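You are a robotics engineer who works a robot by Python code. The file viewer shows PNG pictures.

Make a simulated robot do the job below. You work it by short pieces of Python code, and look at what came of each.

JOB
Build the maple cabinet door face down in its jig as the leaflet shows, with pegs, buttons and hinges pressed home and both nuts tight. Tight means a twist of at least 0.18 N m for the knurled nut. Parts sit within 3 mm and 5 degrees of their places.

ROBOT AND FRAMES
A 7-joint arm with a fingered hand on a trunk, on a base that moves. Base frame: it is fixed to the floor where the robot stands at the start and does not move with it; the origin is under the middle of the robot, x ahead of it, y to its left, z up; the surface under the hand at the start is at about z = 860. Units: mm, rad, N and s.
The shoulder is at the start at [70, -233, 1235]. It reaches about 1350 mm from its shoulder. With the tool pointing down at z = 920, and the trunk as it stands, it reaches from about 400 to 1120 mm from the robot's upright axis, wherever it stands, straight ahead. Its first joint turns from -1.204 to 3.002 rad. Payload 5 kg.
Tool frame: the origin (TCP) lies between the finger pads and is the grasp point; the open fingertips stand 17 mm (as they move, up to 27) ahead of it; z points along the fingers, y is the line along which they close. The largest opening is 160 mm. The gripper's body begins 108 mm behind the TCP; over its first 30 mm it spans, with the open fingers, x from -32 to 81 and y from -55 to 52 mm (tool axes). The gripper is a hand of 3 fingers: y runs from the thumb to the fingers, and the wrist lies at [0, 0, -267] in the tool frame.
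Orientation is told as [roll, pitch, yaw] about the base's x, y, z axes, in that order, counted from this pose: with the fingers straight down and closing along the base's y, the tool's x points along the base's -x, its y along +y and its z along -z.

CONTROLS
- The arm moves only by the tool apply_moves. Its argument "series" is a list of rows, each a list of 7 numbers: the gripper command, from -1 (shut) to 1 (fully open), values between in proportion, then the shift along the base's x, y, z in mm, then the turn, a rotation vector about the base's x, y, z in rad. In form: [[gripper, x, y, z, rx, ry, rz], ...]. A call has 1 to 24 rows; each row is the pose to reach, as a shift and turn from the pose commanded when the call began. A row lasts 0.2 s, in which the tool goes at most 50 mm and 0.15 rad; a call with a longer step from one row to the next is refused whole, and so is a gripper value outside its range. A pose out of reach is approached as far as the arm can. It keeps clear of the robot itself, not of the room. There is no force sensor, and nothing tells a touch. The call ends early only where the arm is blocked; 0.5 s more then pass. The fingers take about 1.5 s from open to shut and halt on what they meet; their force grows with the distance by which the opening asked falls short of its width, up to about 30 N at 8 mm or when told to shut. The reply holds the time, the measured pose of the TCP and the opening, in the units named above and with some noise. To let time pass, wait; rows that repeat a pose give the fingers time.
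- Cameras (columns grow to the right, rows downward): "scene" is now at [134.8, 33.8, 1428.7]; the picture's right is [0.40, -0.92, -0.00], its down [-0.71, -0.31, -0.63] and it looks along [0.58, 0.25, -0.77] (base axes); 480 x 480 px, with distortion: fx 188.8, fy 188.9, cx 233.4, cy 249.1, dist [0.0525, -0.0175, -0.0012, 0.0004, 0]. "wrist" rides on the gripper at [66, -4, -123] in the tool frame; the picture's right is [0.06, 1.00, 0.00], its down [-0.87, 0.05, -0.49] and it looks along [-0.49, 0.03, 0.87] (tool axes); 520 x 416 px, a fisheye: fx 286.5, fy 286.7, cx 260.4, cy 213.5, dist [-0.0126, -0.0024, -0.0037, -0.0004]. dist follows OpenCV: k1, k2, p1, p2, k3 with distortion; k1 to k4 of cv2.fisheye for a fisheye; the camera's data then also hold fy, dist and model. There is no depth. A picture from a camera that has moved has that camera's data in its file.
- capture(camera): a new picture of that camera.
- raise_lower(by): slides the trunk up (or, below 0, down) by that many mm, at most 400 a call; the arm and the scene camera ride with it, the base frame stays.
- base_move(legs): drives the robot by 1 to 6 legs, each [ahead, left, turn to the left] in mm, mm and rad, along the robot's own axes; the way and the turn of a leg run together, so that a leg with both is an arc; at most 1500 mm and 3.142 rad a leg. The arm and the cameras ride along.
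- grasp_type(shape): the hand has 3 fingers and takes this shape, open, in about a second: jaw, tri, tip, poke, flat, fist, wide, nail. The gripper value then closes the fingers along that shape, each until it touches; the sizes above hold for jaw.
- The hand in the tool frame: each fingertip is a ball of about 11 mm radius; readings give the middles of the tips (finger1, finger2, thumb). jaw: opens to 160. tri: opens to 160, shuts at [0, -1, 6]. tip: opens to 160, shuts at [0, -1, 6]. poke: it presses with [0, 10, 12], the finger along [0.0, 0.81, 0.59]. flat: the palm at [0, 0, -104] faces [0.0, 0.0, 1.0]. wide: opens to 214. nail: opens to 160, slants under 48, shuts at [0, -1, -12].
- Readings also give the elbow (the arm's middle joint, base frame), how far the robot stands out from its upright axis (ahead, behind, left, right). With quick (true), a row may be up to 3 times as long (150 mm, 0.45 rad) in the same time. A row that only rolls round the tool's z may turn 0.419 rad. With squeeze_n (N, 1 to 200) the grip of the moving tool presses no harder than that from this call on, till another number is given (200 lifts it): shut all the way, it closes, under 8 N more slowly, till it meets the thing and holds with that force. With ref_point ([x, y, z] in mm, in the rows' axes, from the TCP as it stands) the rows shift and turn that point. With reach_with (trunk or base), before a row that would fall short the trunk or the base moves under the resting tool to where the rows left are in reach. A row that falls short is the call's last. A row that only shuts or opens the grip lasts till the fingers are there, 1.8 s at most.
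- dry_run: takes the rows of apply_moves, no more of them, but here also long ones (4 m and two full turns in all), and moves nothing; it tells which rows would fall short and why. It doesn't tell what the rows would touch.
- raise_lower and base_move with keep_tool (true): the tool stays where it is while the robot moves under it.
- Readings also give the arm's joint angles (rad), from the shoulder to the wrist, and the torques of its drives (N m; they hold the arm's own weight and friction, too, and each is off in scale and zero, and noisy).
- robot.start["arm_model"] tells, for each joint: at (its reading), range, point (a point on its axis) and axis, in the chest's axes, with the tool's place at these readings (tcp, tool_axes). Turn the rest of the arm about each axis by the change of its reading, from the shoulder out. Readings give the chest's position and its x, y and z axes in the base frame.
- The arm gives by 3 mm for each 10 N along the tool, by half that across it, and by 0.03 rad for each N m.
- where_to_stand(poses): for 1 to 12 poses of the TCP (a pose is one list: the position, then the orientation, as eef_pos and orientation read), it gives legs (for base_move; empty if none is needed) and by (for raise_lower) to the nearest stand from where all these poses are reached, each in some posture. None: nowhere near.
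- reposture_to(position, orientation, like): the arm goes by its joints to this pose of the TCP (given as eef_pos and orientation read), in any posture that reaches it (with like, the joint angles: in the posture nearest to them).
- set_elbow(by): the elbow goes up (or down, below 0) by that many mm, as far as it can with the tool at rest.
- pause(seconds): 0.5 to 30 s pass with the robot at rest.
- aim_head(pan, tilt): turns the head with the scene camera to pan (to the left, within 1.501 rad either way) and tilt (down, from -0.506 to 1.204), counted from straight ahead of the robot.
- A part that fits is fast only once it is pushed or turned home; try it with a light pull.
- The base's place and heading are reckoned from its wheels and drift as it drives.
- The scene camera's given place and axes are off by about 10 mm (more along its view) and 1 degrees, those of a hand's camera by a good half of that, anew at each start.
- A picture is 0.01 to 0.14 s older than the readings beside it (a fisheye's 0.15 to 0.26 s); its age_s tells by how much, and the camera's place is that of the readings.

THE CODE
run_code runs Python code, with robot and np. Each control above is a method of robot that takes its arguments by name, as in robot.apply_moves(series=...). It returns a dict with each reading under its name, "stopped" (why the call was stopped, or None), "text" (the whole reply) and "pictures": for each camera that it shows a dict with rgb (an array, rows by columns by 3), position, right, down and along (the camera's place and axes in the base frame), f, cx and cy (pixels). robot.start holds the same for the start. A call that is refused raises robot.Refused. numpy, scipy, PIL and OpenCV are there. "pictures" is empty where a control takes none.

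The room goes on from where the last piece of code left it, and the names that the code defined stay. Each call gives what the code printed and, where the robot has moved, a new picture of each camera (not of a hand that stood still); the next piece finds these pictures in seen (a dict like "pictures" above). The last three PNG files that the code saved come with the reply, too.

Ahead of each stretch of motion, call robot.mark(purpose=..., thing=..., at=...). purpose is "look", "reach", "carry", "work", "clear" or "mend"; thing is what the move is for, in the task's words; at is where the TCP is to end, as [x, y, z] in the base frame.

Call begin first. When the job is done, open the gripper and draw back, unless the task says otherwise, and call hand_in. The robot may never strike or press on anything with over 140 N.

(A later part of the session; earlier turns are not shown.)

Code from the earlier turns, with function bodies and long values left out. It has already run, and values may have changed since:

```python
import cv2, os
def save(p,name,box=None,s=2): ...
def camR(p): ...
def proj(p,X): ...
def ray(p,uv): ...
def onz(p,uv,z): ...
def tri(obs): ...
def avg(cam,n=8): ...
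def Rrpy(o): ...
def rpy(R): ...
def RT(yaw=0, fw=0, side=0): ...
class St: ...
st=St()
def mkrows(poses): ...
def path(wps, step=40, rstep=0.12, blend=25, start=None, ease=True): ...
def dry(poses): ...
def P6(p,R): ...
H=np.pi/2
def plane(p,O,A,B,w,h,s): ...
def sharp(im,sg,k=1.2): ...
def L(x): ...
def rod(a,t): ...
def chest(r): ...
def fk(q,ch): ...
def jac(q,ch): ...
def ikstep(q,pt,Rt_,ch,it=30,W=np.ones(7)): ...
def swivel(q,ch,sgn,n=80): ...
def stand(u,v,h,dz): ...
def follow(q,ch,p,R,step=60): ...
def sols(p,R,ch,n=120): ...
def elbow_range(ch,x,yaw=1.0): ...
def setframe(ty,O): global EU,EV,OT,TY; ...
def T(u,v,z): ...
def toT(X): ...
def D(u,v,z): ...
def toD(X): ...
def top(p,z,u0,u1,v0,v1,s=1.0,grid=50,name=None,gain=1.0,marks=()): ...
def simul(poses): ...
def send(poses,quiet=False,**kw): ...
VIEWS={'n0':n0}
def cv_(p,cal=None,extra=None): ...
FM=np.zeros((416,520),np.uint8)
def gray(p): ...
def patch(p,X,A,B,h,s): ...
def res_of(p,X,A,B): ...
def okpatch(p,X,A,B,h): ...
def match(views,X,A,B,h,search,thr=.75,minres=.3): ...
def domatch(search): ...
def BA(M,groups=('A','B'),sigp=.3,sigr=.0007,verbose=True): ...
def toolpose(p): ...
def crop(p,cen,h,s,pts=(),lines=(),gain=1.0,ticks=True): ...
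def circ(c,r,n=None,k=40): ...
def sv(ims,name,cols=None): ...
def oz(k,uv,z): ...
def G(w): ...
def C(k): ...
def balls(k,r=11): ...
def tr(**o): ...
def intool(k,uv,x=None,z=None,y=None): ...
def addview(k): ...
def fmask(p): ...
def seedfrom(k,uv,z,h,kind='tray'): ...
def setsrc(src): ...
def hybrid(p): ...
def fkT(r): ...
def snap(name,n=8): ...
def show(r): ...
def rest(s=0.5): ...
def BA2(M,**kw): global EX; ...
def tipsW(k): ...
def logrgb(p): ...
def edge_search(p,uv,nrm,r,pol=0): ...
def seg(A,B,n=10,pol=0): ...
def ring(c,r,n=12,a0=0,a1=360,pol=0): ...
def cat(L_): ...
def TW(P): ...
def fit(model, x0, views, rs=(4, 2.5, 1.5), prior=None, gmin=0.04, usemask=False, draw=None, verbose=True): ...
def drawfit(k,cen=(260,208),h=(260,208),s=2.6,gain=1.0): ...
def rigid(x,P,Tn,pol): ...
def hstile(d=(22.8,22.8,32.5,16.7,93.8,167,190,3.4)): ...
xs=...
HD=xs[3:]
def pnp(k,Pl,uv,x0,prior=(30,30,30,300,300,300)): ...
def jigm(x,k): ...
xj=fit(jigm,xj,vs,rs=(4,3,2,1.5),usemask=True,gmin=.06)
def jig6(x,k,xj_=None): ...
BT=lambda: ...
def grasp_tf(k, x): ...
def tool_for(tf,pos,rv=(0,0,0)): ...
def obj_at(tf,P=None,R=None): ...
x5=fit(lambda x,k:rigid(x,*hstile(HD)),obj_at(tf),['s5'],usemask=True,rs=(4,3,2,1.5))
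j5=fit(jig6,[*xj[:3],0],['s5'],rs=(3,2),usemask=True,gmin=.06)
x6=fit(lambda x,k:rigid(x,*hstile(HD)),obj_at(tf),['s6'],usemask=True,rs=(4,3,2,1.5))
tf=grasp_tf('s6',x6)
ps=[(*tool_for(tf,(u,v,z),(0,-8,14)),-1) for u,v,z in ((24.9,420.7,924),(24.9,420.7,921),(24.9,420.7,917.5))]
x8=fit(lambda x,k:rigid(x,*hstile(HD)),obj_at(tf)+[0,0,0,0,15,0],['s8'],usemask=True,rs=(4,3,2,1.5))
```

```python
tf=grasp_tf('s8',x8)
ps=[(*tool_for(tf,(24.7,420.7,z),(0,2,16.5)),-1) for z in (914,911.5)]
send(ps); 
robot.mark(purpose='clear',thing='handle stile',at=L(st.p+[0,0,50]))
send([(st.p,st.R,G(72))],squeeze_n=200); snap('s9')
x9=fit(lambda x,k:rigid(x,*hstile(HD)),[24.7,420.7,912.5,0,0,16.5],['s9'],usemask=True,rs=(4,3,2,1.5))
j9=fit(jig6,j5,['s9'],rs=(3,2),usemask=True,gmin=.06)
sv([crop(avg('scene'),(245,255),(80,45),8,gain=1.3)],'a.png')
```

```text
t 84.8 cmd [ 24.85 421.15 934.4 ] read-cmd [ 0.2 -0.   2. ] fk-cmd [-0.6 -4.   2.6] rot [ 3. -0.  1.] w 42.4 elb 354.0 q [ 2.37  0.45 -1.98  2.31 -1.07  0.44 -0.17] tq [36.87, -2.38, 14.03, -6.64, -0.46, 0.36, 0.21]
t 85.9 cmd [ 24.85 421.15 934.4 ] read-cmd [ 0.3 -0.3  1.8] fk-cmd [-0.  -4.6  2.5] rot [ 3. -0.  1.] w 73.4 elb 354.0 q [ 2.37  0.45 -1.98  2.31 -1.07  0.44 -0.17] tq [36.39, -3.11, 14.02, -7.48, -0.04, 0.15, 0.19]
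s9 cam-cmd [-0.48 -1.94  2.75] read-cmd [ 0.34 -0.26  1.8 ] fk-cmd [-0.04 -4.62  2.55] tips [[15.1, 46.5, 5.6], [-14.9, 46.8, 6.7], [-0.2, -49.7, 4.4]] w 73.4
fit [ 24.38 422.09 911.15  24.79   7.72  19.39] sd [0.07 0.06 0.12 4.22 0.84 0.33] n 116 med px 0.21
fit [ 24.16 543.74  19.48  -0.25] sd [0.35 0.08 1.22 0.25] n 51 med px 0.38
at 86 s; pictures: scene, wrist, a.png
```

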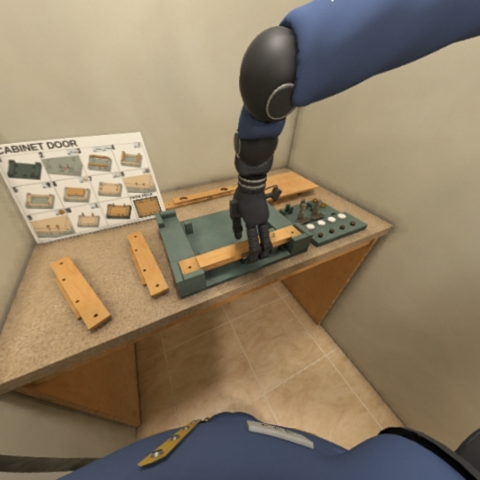

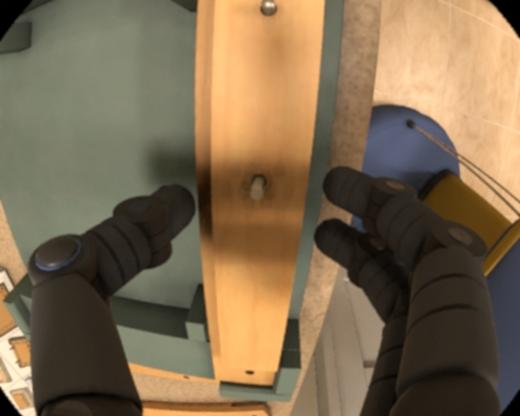

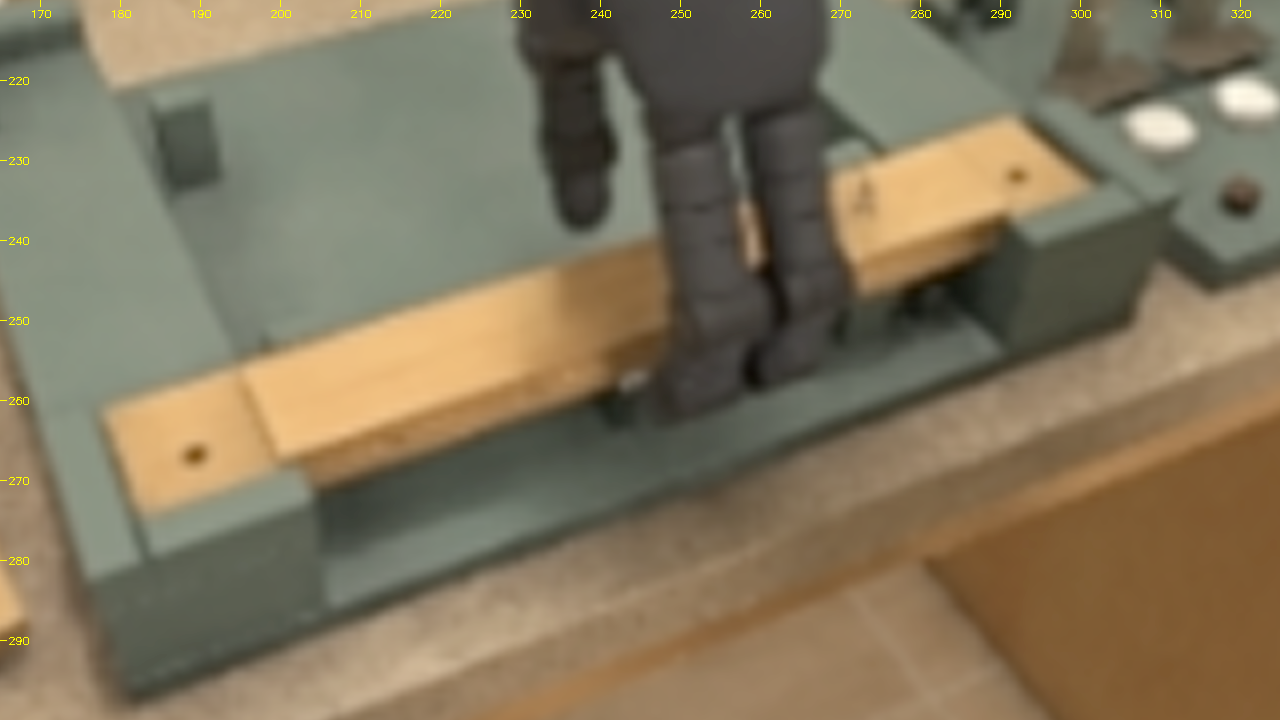

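```python
fit(lambda x,k:rigid(x,*hstile(HD)),[*xs[:2],858.3,0,0,16],['s2'],usemask=True,rs=(2,1.5))
def cstile(d):
    yo,yi,yl,xc,yc,rc,xp,xe=d
    return cat([seg((-140,yo,20),(110,yo,20),30),seg((-135,-yi,20),(110,-yi,20),24),seg((-185,-yl,10),(110,-yl,10),30),ring((xc,yc,20),rc,20),ring((-xc,yc,20),rc,20),ring((-xp,0,10),3.6,8),seg((-xe,-30,10),(-xe,20,10),8)])
xc_=fit(lambda x,k:rigid([x[0],x[1],858.3,0,0,x[2]],*cstile(np.r_[22.6,22.4,32.4,x[3:],166.9,189.2])),[43.5,868.5,36,100.5,1.5,17.4],['s1'],usemask=True,rs=(3,2,1.5))
CD=np.r_[22.6,22.4,32.4,xc_[3:],166.9,189.2]
a=drawfit('s1',(200,208),(110,208),3)
for k in ('s2','s4'): xc4=fit(lambda x,k:rigid([x[0],x[1],858.3,0,0,x[2]],*cstile(CD)),xc_[:3],[k],usemask=True,rs=(4,2,1.5))
sv([a,drawfit('s4',(140,208),(110,208),3)],'a.png')
Rs=RT(H+xc4[2]*1e-3)
a=(T(40,520,1050),RT(H+.02),G(100)); b=(T(xc4[0],xc4[1]-5,915),Rs,G(72))
ps=path([(st.p+[0,0,40],st.R,G(75)),a],step=35,blend=15)
send(ps[:2],quiet=True); robot.mark(purpose='reach',thing='hinge stile',at=L(T(xc4[0],xc4[1]-5,875)))
send(ps[2:]); rest(); snap('t0')
send(path([(T(xc4[0],xc4[1]-40,975),Rs,G(72)),b],step=40,blend=30)); rest(); snap('t1')
fit(lambda x,k:rigid(x,*hstile(HD)),[24.7,421,912.5,0,0,16.5],['t0'],usemask=True,rs=(4,3,2,1.5))
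fit(jig6,[*xj[:3],0],['t0'],rs=(3,2),usemask=True,gmin=.06)
sv([crop(C('t0'),(260,208),(260,208),2.6,gain=1.3)],'b.png')
xc1=fit(lambda x,k:rigid([x[0],x[1],x[3],0,0,x[2]],*cstile(CD)),[*xc4[:3],858.3],['t1'],usemask=True,rs=(4,2,1.5)); print(tipsW('t1'))
sv([drawfit('t1')],'c.png')
```

```text
fit [ 43.45 772.86 858.33   8.95   3.65  15.37] sd [0.06 0.07 0.12 4.8  0.85 0.35] n 121 med px 0.2
fit [ 44.51 867.91  38.84  99.77   0.15  17.34] sd [0.08 0.05 0.44 0.08 0.09 0.05] n 133 med px 0.18
fit [ 42.6  868.92  38.33] sd [0.1  0.03 0.35] n 121 med px 0.17
fit [ 43.34 870.63  38.91] sd [0.11 0.03 0.38] n 113 med px 0.22
t 88.1 cmd [  40.  520. 1050.] read-cmd [-1.3  1.5  3.1] fk-cmd [-1.5 -2.9  4.3] rot [-2.  5.  6.] w 97.4 elb 305.0 q [ 2.45  0.36 -2.01  1.94 -1.18  0.73 -0.47] tq [40.06, 0.9, 14.61, -9.64, 0.01, 0.22, 0.2]
t0 cam-cmd [-1.87  2.52  2.44] read-cmd [-1.37  1.27  3.1 ] fk-cmd [-2.18 -3.01  4.29] tips [[14.6, 59.9, 5.8], [-14.9, 61.0, 7.5], [0.3, -62.1, 4.4]] w 97.5
t 91.3 cmd [ 43.34 865.63 915.  ] read-cmd [ 0.7 -0.6  1.1] fk-cmd [-0.7 -6.6  6.6] rot [1. 0. 4.] w 72.1 elb 102.0 q [ 2.07 -0.16 -2.32  0.94 -1.16  0.87 -0.94] tq [58.92, 10.03, 9.11, -11.22, 0.02, 0.29, 0.14]
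t1 cam-cmd [-1.05 -1.54  0.53] read-cmd [ 0.65 -0.34  0.7 ] fk-cmd [-0.66 -6.86  5.8 ] tips [[15.1, 45.8, 5.3], [-14.6, 46.2, 5.8], [0.4, -48.3, 3.6]] w 72.1
fit [ 26.08 420.12 910.4   -5.18   2.68  19.36] sd [0.14 0.3  0.48 7.04 2.51 1.15] n 93 med px 0.16
fit [ 24.62 542.25  17.16  -2.21] sd [0.06 0.07 0.51 0.11] n 122 med px 0.27
fit [ 43.43 870.76  39.42 858.62] sd [0.07 0.02 0.31 0.09] n 131 med px 0.19
[[ 60.41 820.53 909.63]
 [ 30.76 818.85 909.13]
 [ 41.64 913.9  911.47]]
at 92 s; pictures: scene, wrist, a.png, b.png, c.png
```

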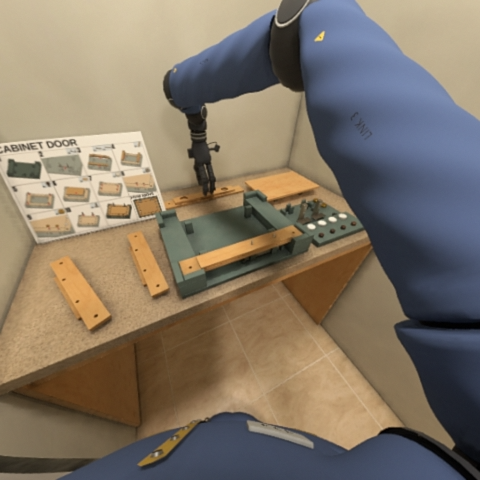

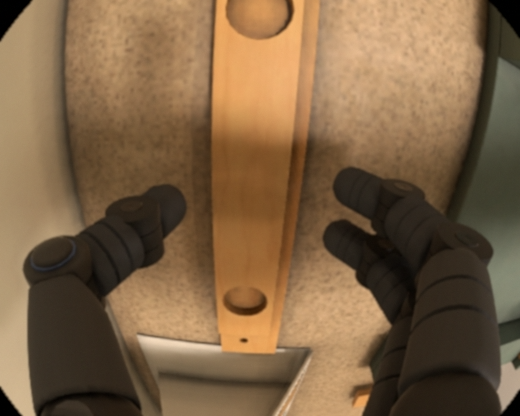

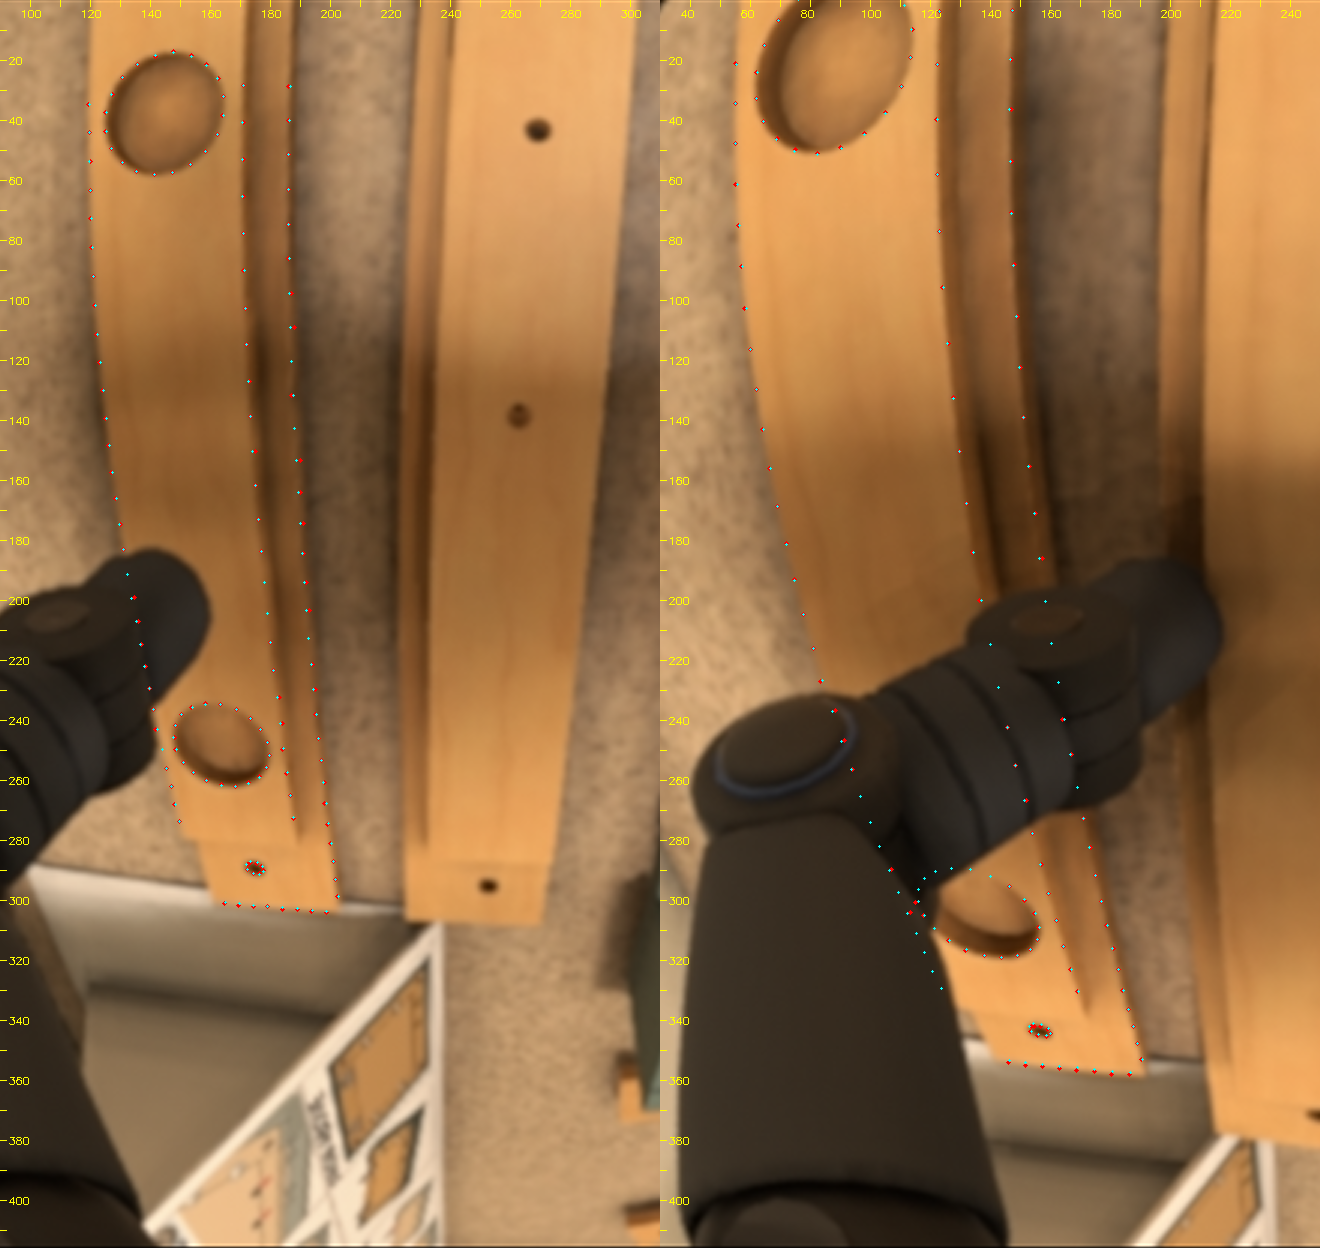

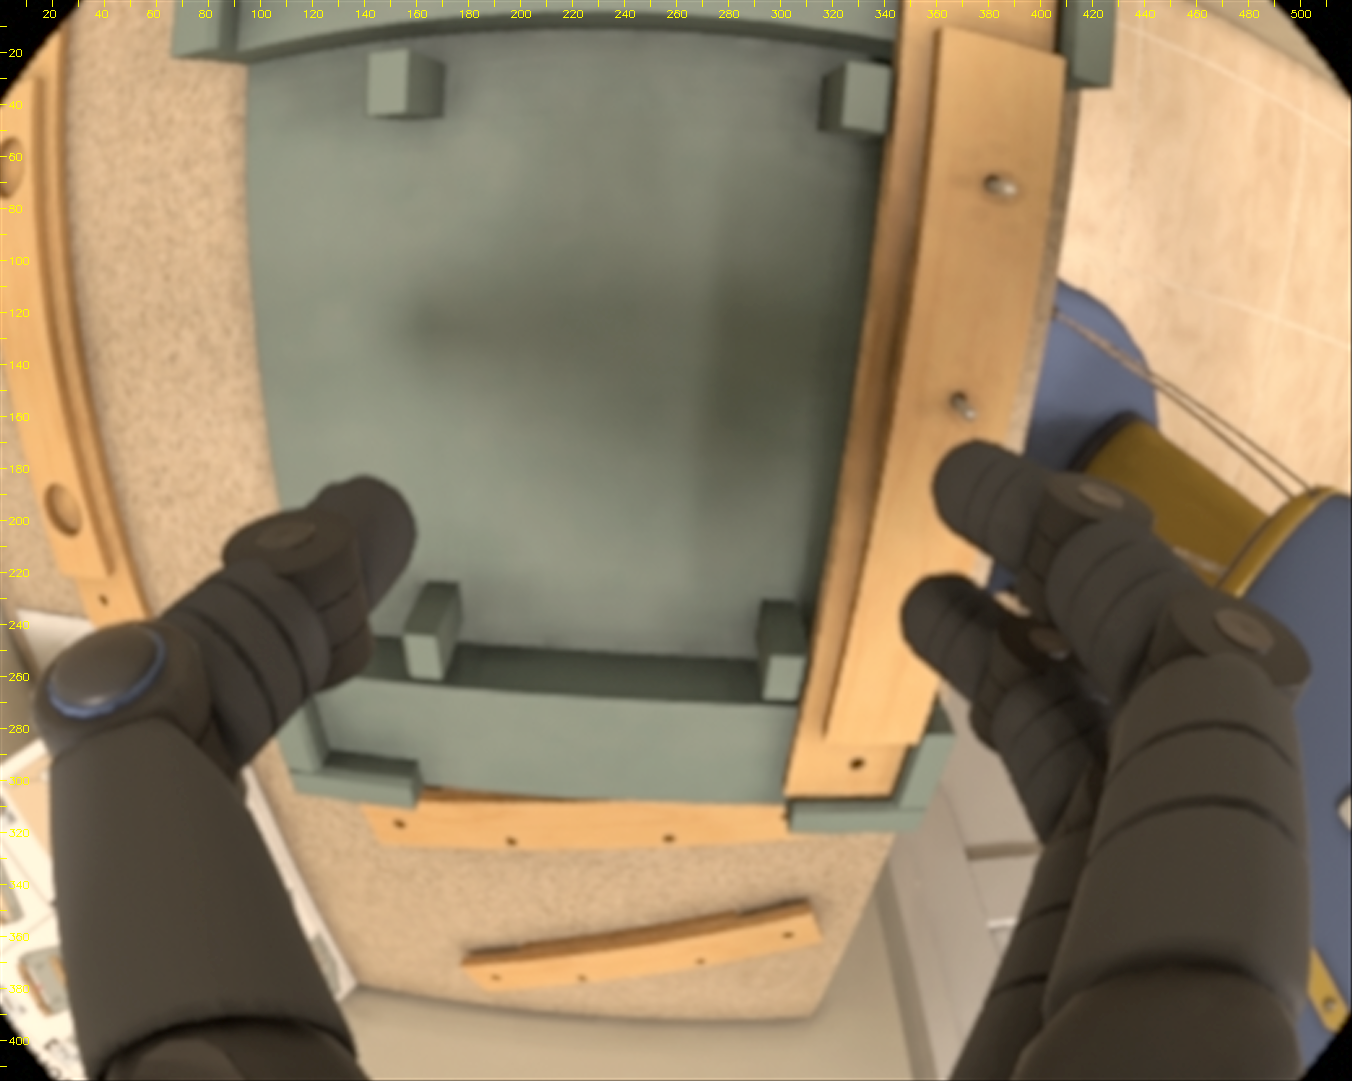

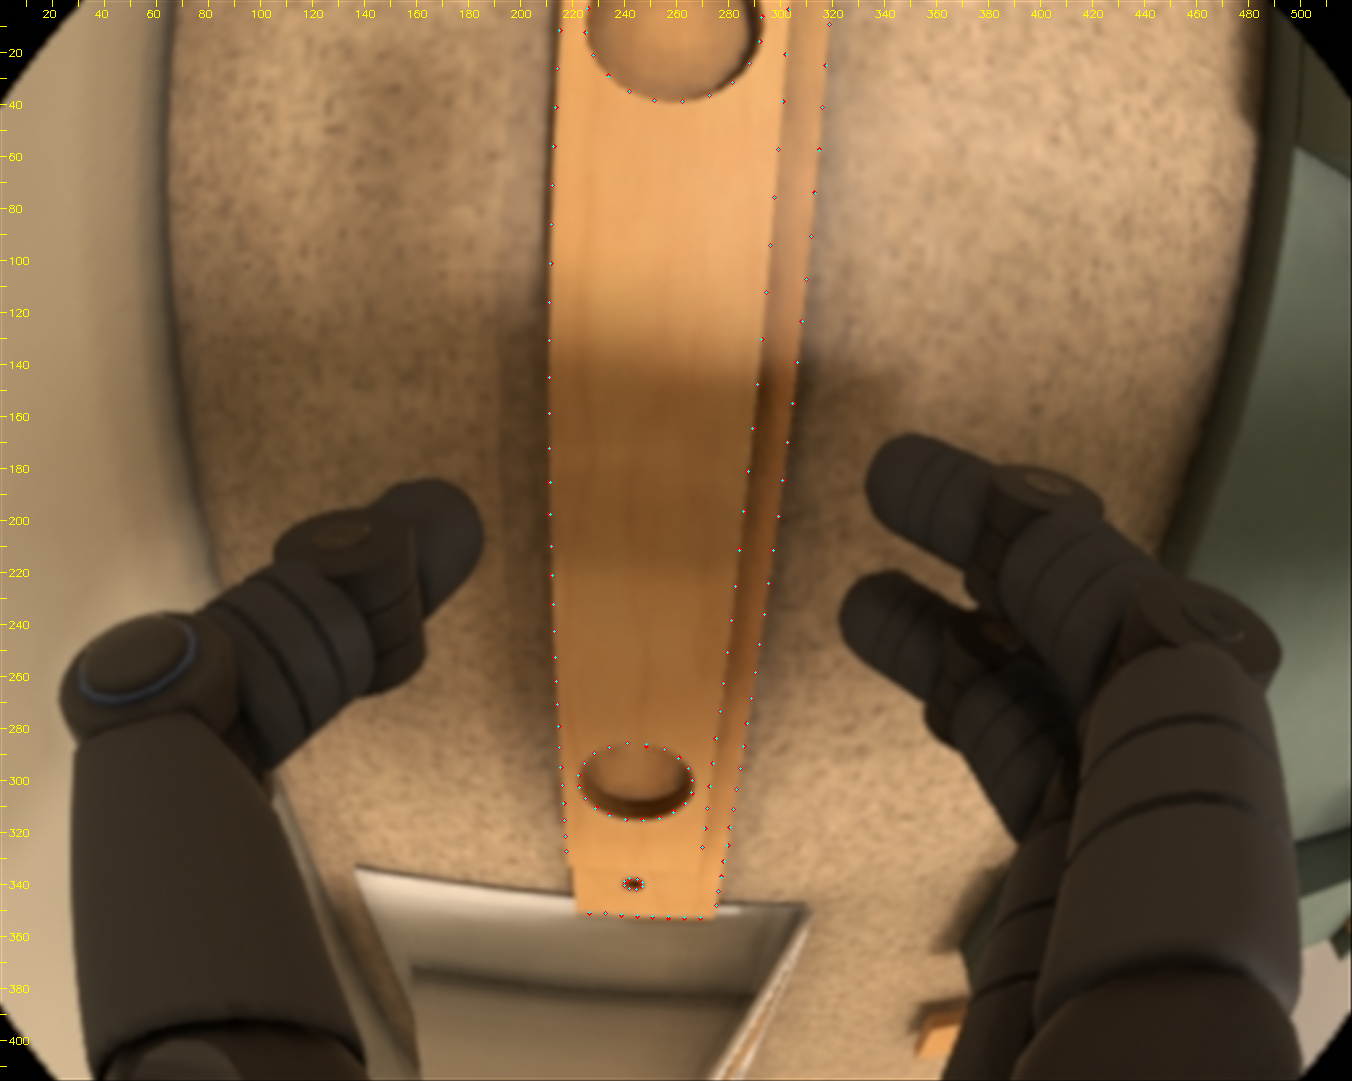

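```python
print('leaflet corner',tr(t1=(311,348),s1=(237,306)), 'edge',oz('t1',(281,415),960),oz('s1',(140,412),1000))
p0=T(43.4,865.3,875)
send([(T(43.4,865.3,z),Rs,G(70)) for z in (903,888,879,875)]); print(st.last['fingertips'])
send([(p0,Rs,-1)]*4,squeeze_n=22); print(st.last['fingertips'])
robot.mark(purpose='carry',thing='hinge stile',at=L(T(22,661,930)))
send([(p0+D(u,0,z),Rs,-1) for u,z in ((0,4),(2,11),(6,19),(10,27))]); rest(); snap('t2')
sv([crop(C('t2'),(260,208),(260,208),2.6)],'c.png')
```

```text
leaflet corner (array([-159.02,  787.1 ,  852.45]), array([-0.3,  0.5,  0.3, -0.4])) edge [-89.96 836.57 960.  ] [-203.47  889.74 1000.  ]
t 93.0 cmd [ 43.4 865.3 875. ] read-cmd [ 0.1 -1.5  2.7] fk-cmd [ 0.1 -6.   7.7] rot [-6.  3.  2.] w 70.4 elb 115.0 q [ 2.03 -0.15 -2.31  0.96 -1.14  0.82 -0.92] tq [54.32, 8.46, 8.47, -9.62, 0.02, -0.24, 0.18]
[[15.1, 45.2, 6.0], [-15.0, 44.8, 5.7], [-0.1, -46.6, 4.3]]
t 94.5 cmd [ 43.4 865.3 875. ] read-cmd [ 0.1 -2.   2.6] fk-cmd [-0.5 -6.4  7.3] rot [-6.  3.  2.] w 52.7 elb 115.0 q [ 2.03 -0.15 -2.31  0.96 -1.14  0.83 -0.92] tq [52.96, 7.53, 8.71, -9.87, 0.69, -0.47, 0.15]
[[15.3, 36.1, 5.6], [-14.9, 36.5, 5.8], [0.0, -38.7, 5.0]]
t 95.8 cmd [ 53.4 865.3 902. ] read-cmd [-1.1  0.2  1.1] fk-cmd [-0.8 -6.1  5.3] rot [3. 2. 4.] w 43.6 elb 116.0 q [ 2.06 -0.14 -2.32  0.96 -1.15  0.85 -0.94] tq [61.65, 9.01, 9.55, -12.4, -0.11, 0.22, 0.13]
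t2 cam-cmd [-1.88  0.18  0.22] read-cmd [-0.83  0.55  1.4 ] fk-cmd [ 0.34 -6.22  5.44] tips [[15.2, 31.8, 5.9], [-15.1, 31.5, 6.4], [-0.4, -31.6, 3.8]] w 43.2
at 96 s; pictures: scene, wrist, c.png
```

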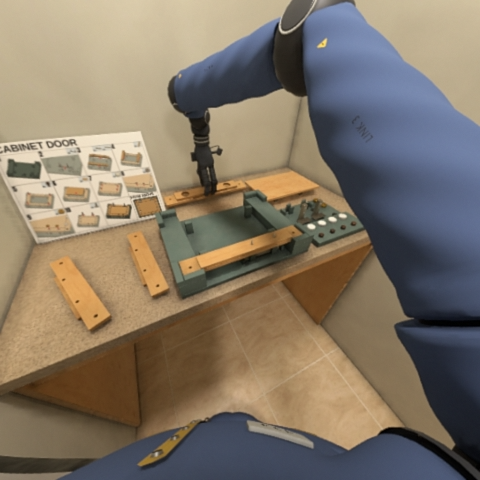

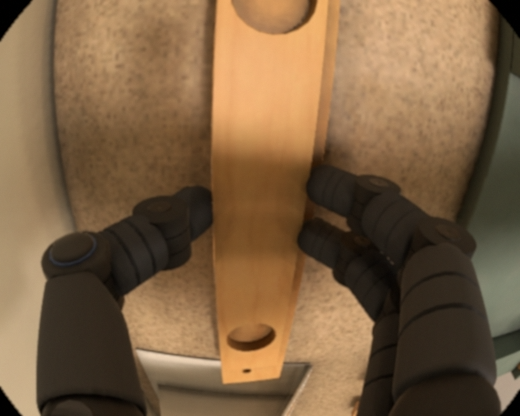

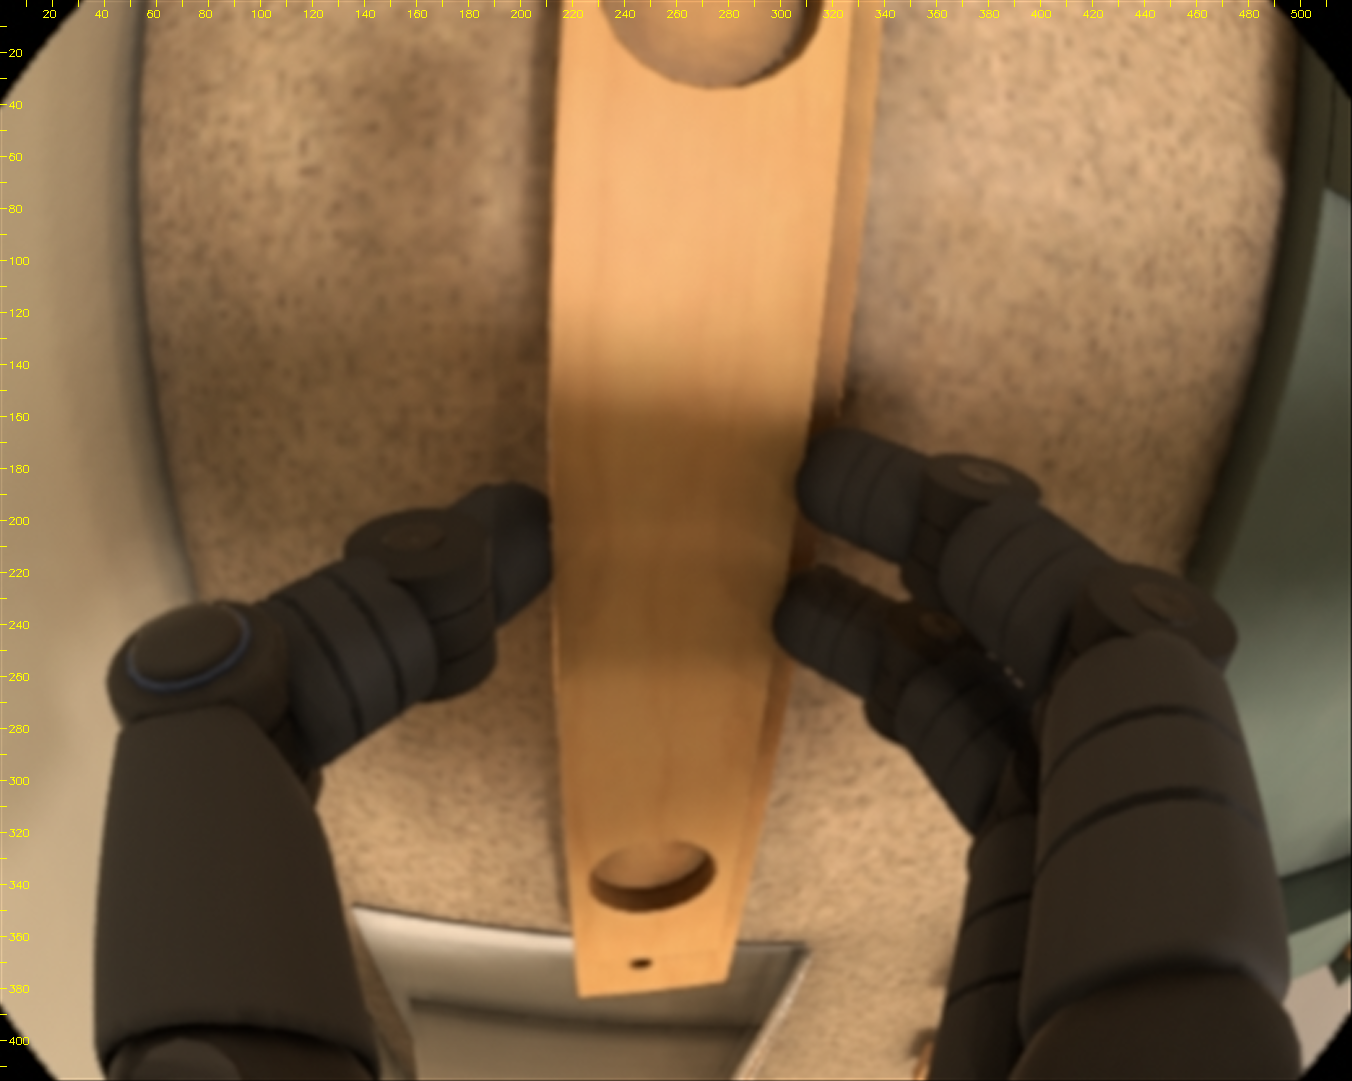

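```python
x0=pnp('t2',[(-CD[3],0,20),(-CD[6],0,10),(-CD[7],CD[0],10),(-CD[7],-CD[2],10),(CD[3]-CD[5],0,20),(0,CD[0],20)],[(250.7,336.5),(246.3,370.5),(222.7,383.3),(279.3,377.3),(275,34),(211.7,208)],[53,868,880,130,0,39])
x2=fit(lambda x,k:rigid(x,*cstile(CD)),x0,['t2'],usemask=True,rs=(4,3,2,1.5))
a=drawfit('t2',(260,208),(110,208),3)
tf=grasp_tf('t2',x2)
w1=tool_for(tf,(60,858,930),(70,0,36)); w2=tool_for(tf,(55,790,965),(20,0,25)); w3=tool_for(tf,(30,700,962),(0,0,16.5)); w4=tool_for(tf,(22.3,665,944),(0,0,16.5))
ps=path([(*w1,-1),(*w2,-1),(*w3,-1),(*w4,-1)],step=26,blend=20); print(len(ps),simul(ps))
if abs(x2[3]-130)<60:
    send(ps); rest(); snap('t3')
    x3=fit(lambda x,k:rigid(x,*cstile(CD)),obj_at(tf),['t3'],usemask=True,rs=(4,3,2,1.5))
    sv([a,drawfit('t3',(260,208),(110,208),3)],'a.png')
    j3=fit(jig6,[*xj[:3],0],['t3'],rs=(3,2),usemask=True,gmin=.06)
    sv([drawfit('t3',gain=1.3)],'b.png')
    h3=fit(lambda x,k:rigid([x[0],x[1],x[3],0,0,x[2]],*hstile(HD)),[25.7,420.6,18,912.5],['t3'],usemask=True,rs=(3,2,1.5))
```

```text
pnp [ 53.46 866.83 877.06 141.68  25.28  30.52] 2.4
fit [ 52.82 867.84 881.04 173.06   0.46  37.6 ] sd [0.06 0.05 0.14 3.25 0.99 0.37] n 115 med px 0.22
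12 (array([ 2.23,  0.08, -2.12,  1.48, -1.3 ,  0.83, -0.75]), np.float64(206.99544576201117), np.float64(0.019392821402404743))
t 99.1 cmd [ 22.82 666.1  965.08] read-cmd [ 0.1 -2.2 -0.1] fk-cmd [ 0.2 -5.5  3.8] rot [3. 1. 1.] w 43.2 elb 197.0 q [ 2.25  0.07 -2.16  1.49 -1.24  0.85 -0.72] tq [52.38, 7.95, 13.89, -10.06, -0.5, 0.47, 0.19]
t3 cam-cmd [ 0.53 -1.03 -0.2 ] read-cmd [ 0.4  -2.27 -0.18] fk-cmd [ 0.06 -6.03  3.9 ] tips [[15.2, 31.8, 5.9], [-15.1, 31.5, 6.4], [-0.4, -31.6, 3.8]] w 43.2
fit [ 22.42 664.92 943.67  -7.83   0.23  13.32] sd [0.07 0.07 0.13 3.1  0.94 0.41] n 112 med px 0.23
fit [ 23.45 544.01   4.28   1.6 ] sd [0.12 0.12 1.08 0.16] n 63 med px 0.55
fit [ 25.45 424.76  26.6  914.49] sd [0.25 0.63 1.83 0.38] n 67 med px 0.17
at 100 s; pictures: scene, wrist, a.png, b.png
```

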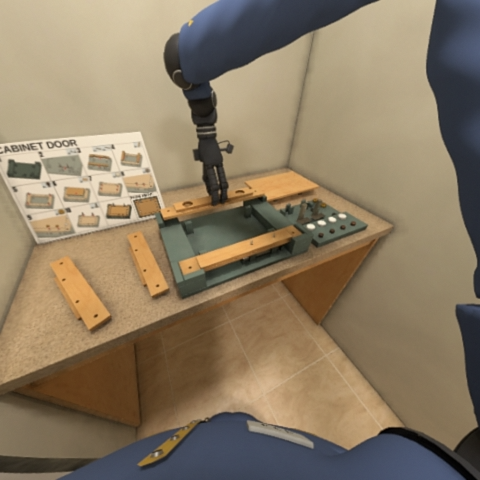

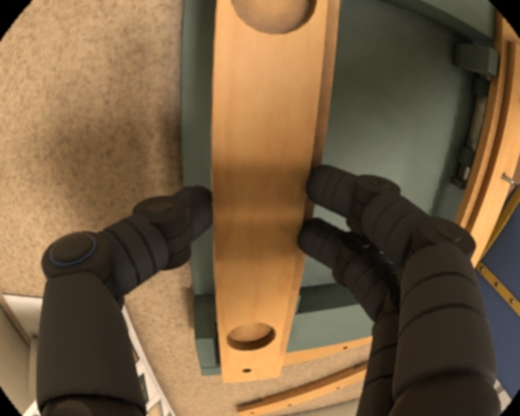

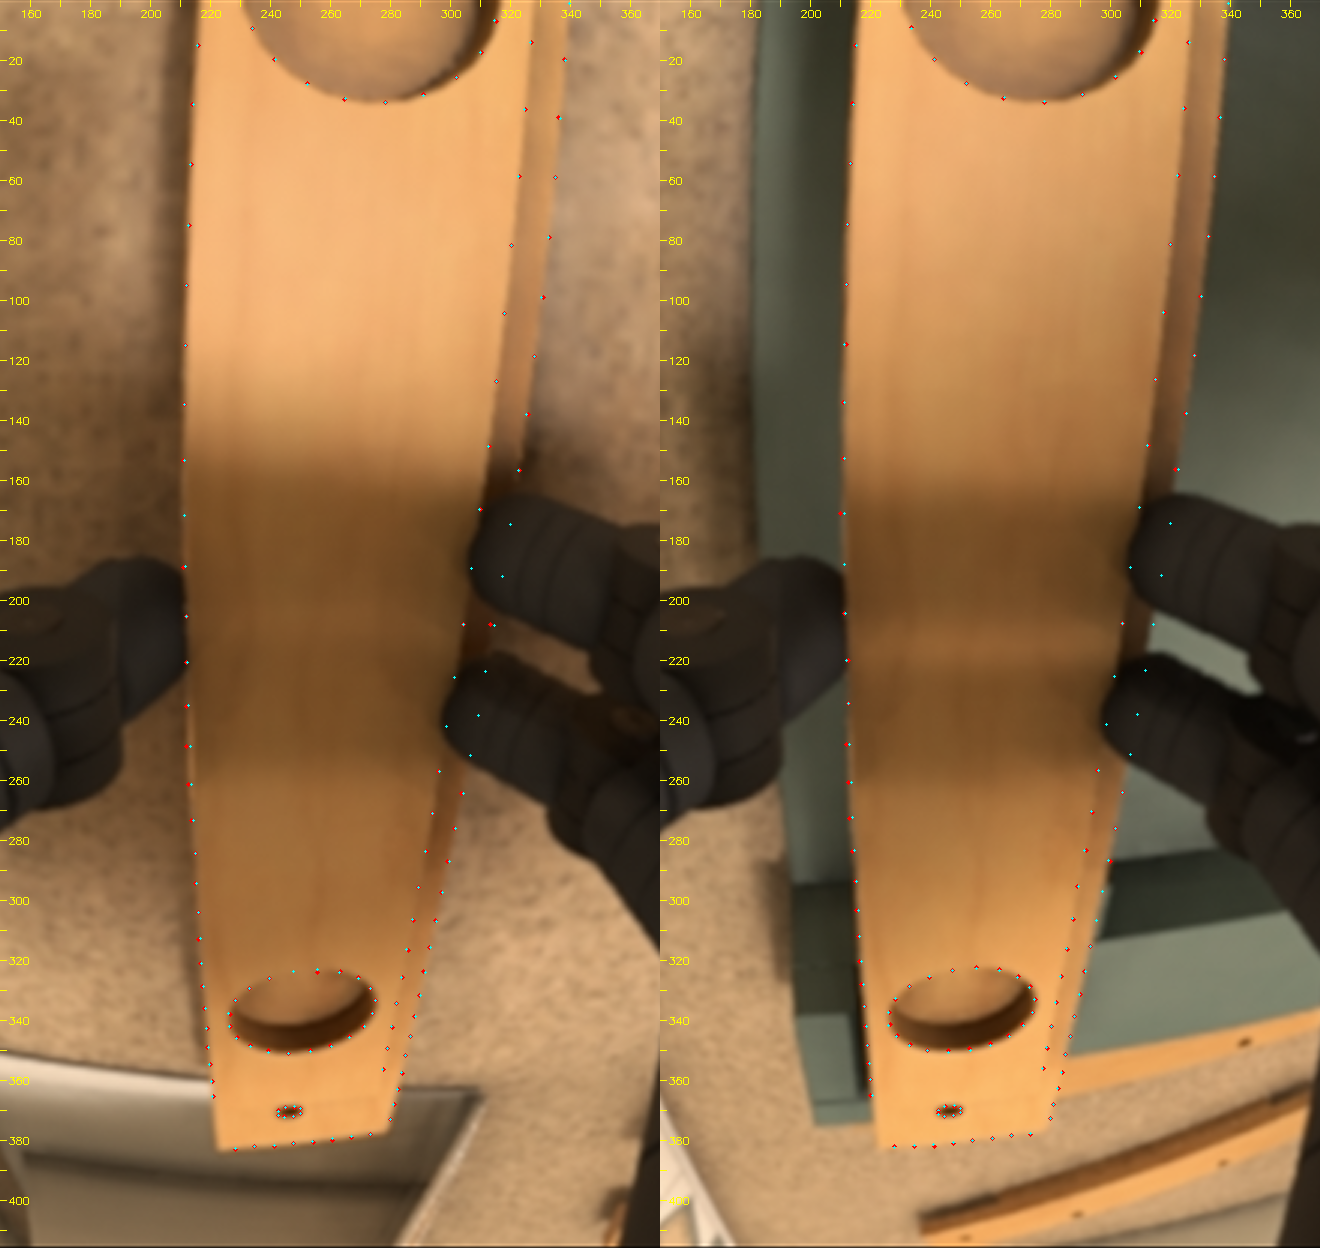

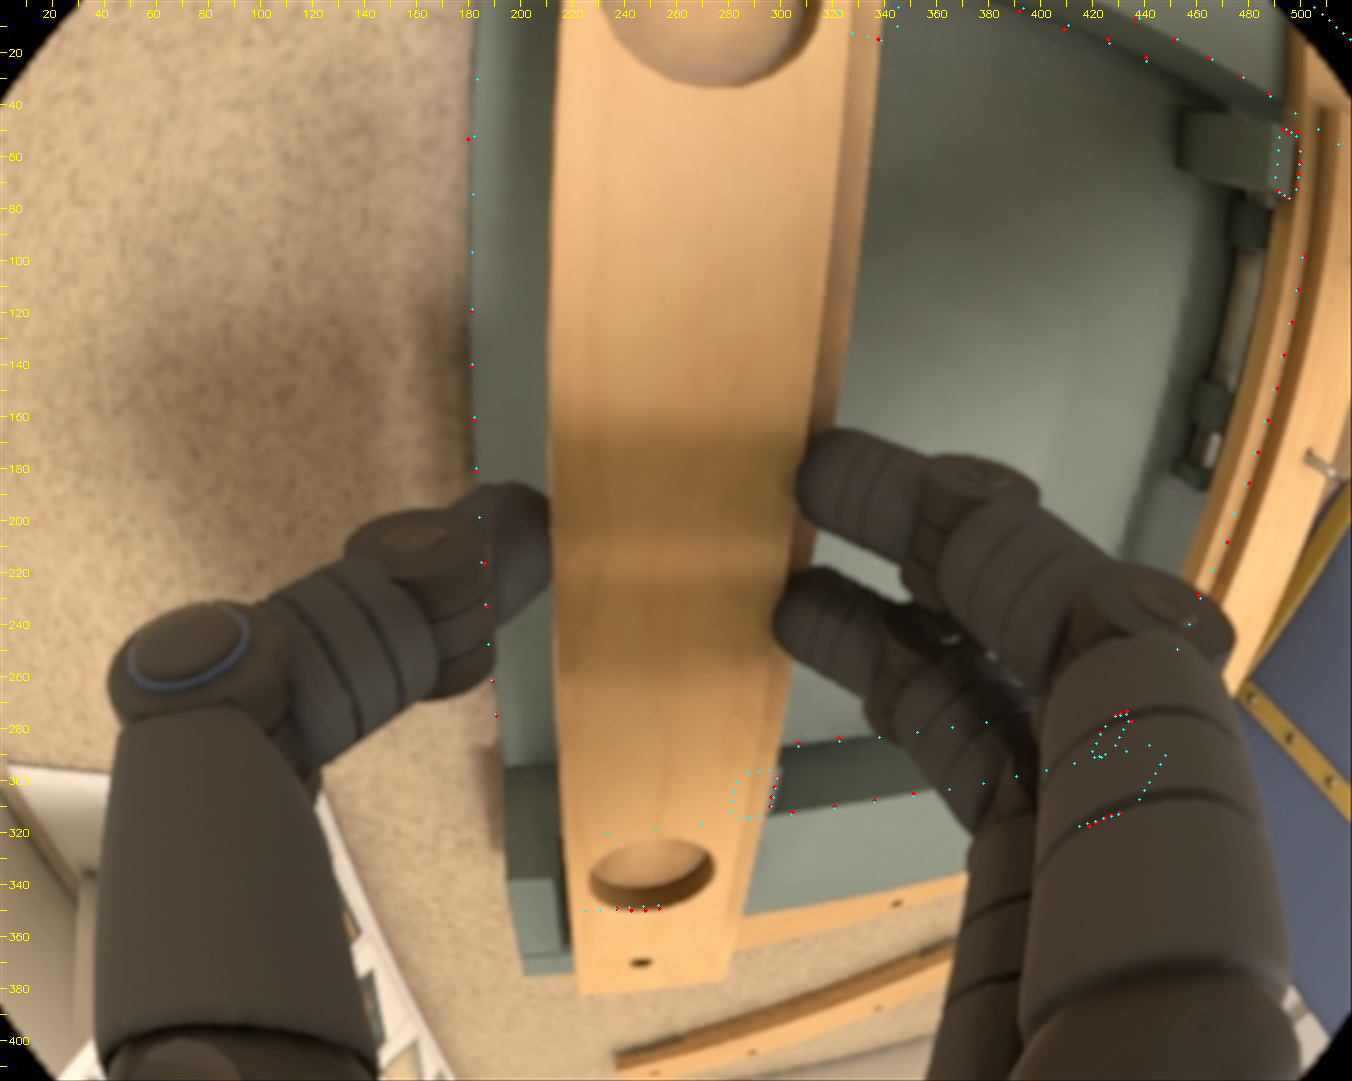

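```python
_jigm0=jigm
FE=np.array([937.,207.8,97.])
def jigm(x,k,fe=None):
    zf,xo,yq=FE if fe is None else fe
    cu,cv,th,xb,zb,zfl,xf,yf,px0,px1,py0,py1,zp,yo=x; S=[]
    for sx in(-1,1):
        for sy in(-1,1):
            S+=[seg((sx*143,sy*yo,zf),(sx*186,sy*yo,zf),6),seg((sx*xb,sy*152,zf),(sx*xb,sy*162,zf),3),seg((sx*xo,sy*103,zf),(sx*xo,sy*160,zf),6),seg((sx*196,sy*yq,zf),(sx*206,sy*yq,zf),3)]
    return cat([_jigm0(x,k),rigid([cu,cv,0,0,0,th],*cat(S))])
def darkmask(p,thr=75):
    a=cv2.GaussianBlur(p['rgb'],(0,0),1.2).astype(int); m=(a.max(2)<thr).astype(np.uint8)
    m=cv2.morphologyEx(m,cv2.MORPH_OPEN,np.ones((7,7),np.uint8)); m=cv2.morphologyEx(m,cv2.MORPH_CLOSE,np.ones((9,9),np.uint8))
    n,lab=cv2.connectedComponents(m); ids=[l for l in set(lab[-2,45:145].tolist()+lab[-2,365:500].tolist()) if l>0]
    m=np.isin(lab,ids).astype(np.uint8); m[:160]=0; return cv2.dilate(m,np.ones((9,9),np.uint8))
FMS={43:darkmask(VIEWS['t2']),72:darkmask(VIEWS['t1']),160:FM}
def woodmask(p):
    a=cv2.GaussianBlur(p['rgb'],(0,0),1.0).astype(float); m=(((a[...,0]-a[...,2])/(a[...,0]+1)>.47)&(a[...,0]>70)).astype(np.uint8)
    return cv2.dilate(cv2.morphologyEx(m,cv2.MORPH_OPEN,np.ones((5,5),np.uint8)),np.ones((7,7),np.uint8))
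FMS[100]=np.zeros_like(FM); cv2.fillPoly(FMS[100],[np.array([(18,416),(10,260),(50,230),(82,200),(130,178),(165,195),(160,225),(140,270),(100,300),(140,416)]),np.array([(375,416),(400,310),(370,280),(342,240),(355,165),(390,165),(450,190),(510,255),(505,416)])],1)
def fmask(p):
    w=p['read']['width'] if 'read' in p else 160; ks=sorted(FMS); lo=max([k for k in ks if k<=w+3] or [ks[0]]); hi=min([k for k in ks if k>=w-3] or [ks[-1]])
    m=FMS[lo]|FMS[hi]
    if MASKWOOD[0]: m=m|woodmask(p)
    if 'ex' in p: m=m|p['ex']
    return m
MASKWOOD=[True]
vs=['s0','n0','c6','s1','t0','tray1']
x_=fit(lambda x,k:jigm(xj,k,x),FE,vs,rs=(4,3,2),usemask=True,gmin=.06); FE=x_
def fitjig(k,x0=None,rs=(4,3,2)):
    MASKWOOD[0]=True; x=fit(jig6,[24.3,542.8,16.5,0] if x0 is None else x0,[k],rs=rs,usemask=True,gmin=.06,prior=[2,2,4,2]); MASKWOOD[0]=False; return x
for k in vs: print(k,end=' '); fitjig(k)
sv([drawfit('tray1',gain=1.3)],'a.png')
j3=fitjig('t3'); sv([drawfit('t3',gain=1.3)],'b.png')
```

```text
fit [931.89 209.93  95.1 ] sd [0.12 0.21 0.12] n 692 med px 0.51
s0 fit [ 23.71 543.51  15.51   2.27] sd [0.06 0.1  0.48 0.09] n 145 med px 0.31
n0 fit [ 24.24 543.26  17.04   0.27] sd [0.1  0.09 0.5  0.13] n 150 med px 0.31
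c6 fit [ 23.66 542.72  16.84  -0.14] sd [0.11 0.1  0.45 0.12] n 74 med px 0.19
s1 fit [ 24.77 542.58  15.11   0.02] sd [0.1  0.13 0.64 0.13] n 69 med px 0.21
t0 fit [ 24.63 542.02  17.47  -1.92] sd [0.06 0.09 0.52 0.1 ] n 129 med px 0.27
tray1 fit [ 25.36 544.25  16.48  -1.22] sd [0.27 0.09 0.64 0.16] n 172 med px 0.4
fit [ 23.09 545.13  16.09  -0.01] sd [0.11 0.09 0.65 0.11] n 41 med px 0.21
at 100 s; pictures: a.png, b.png
```

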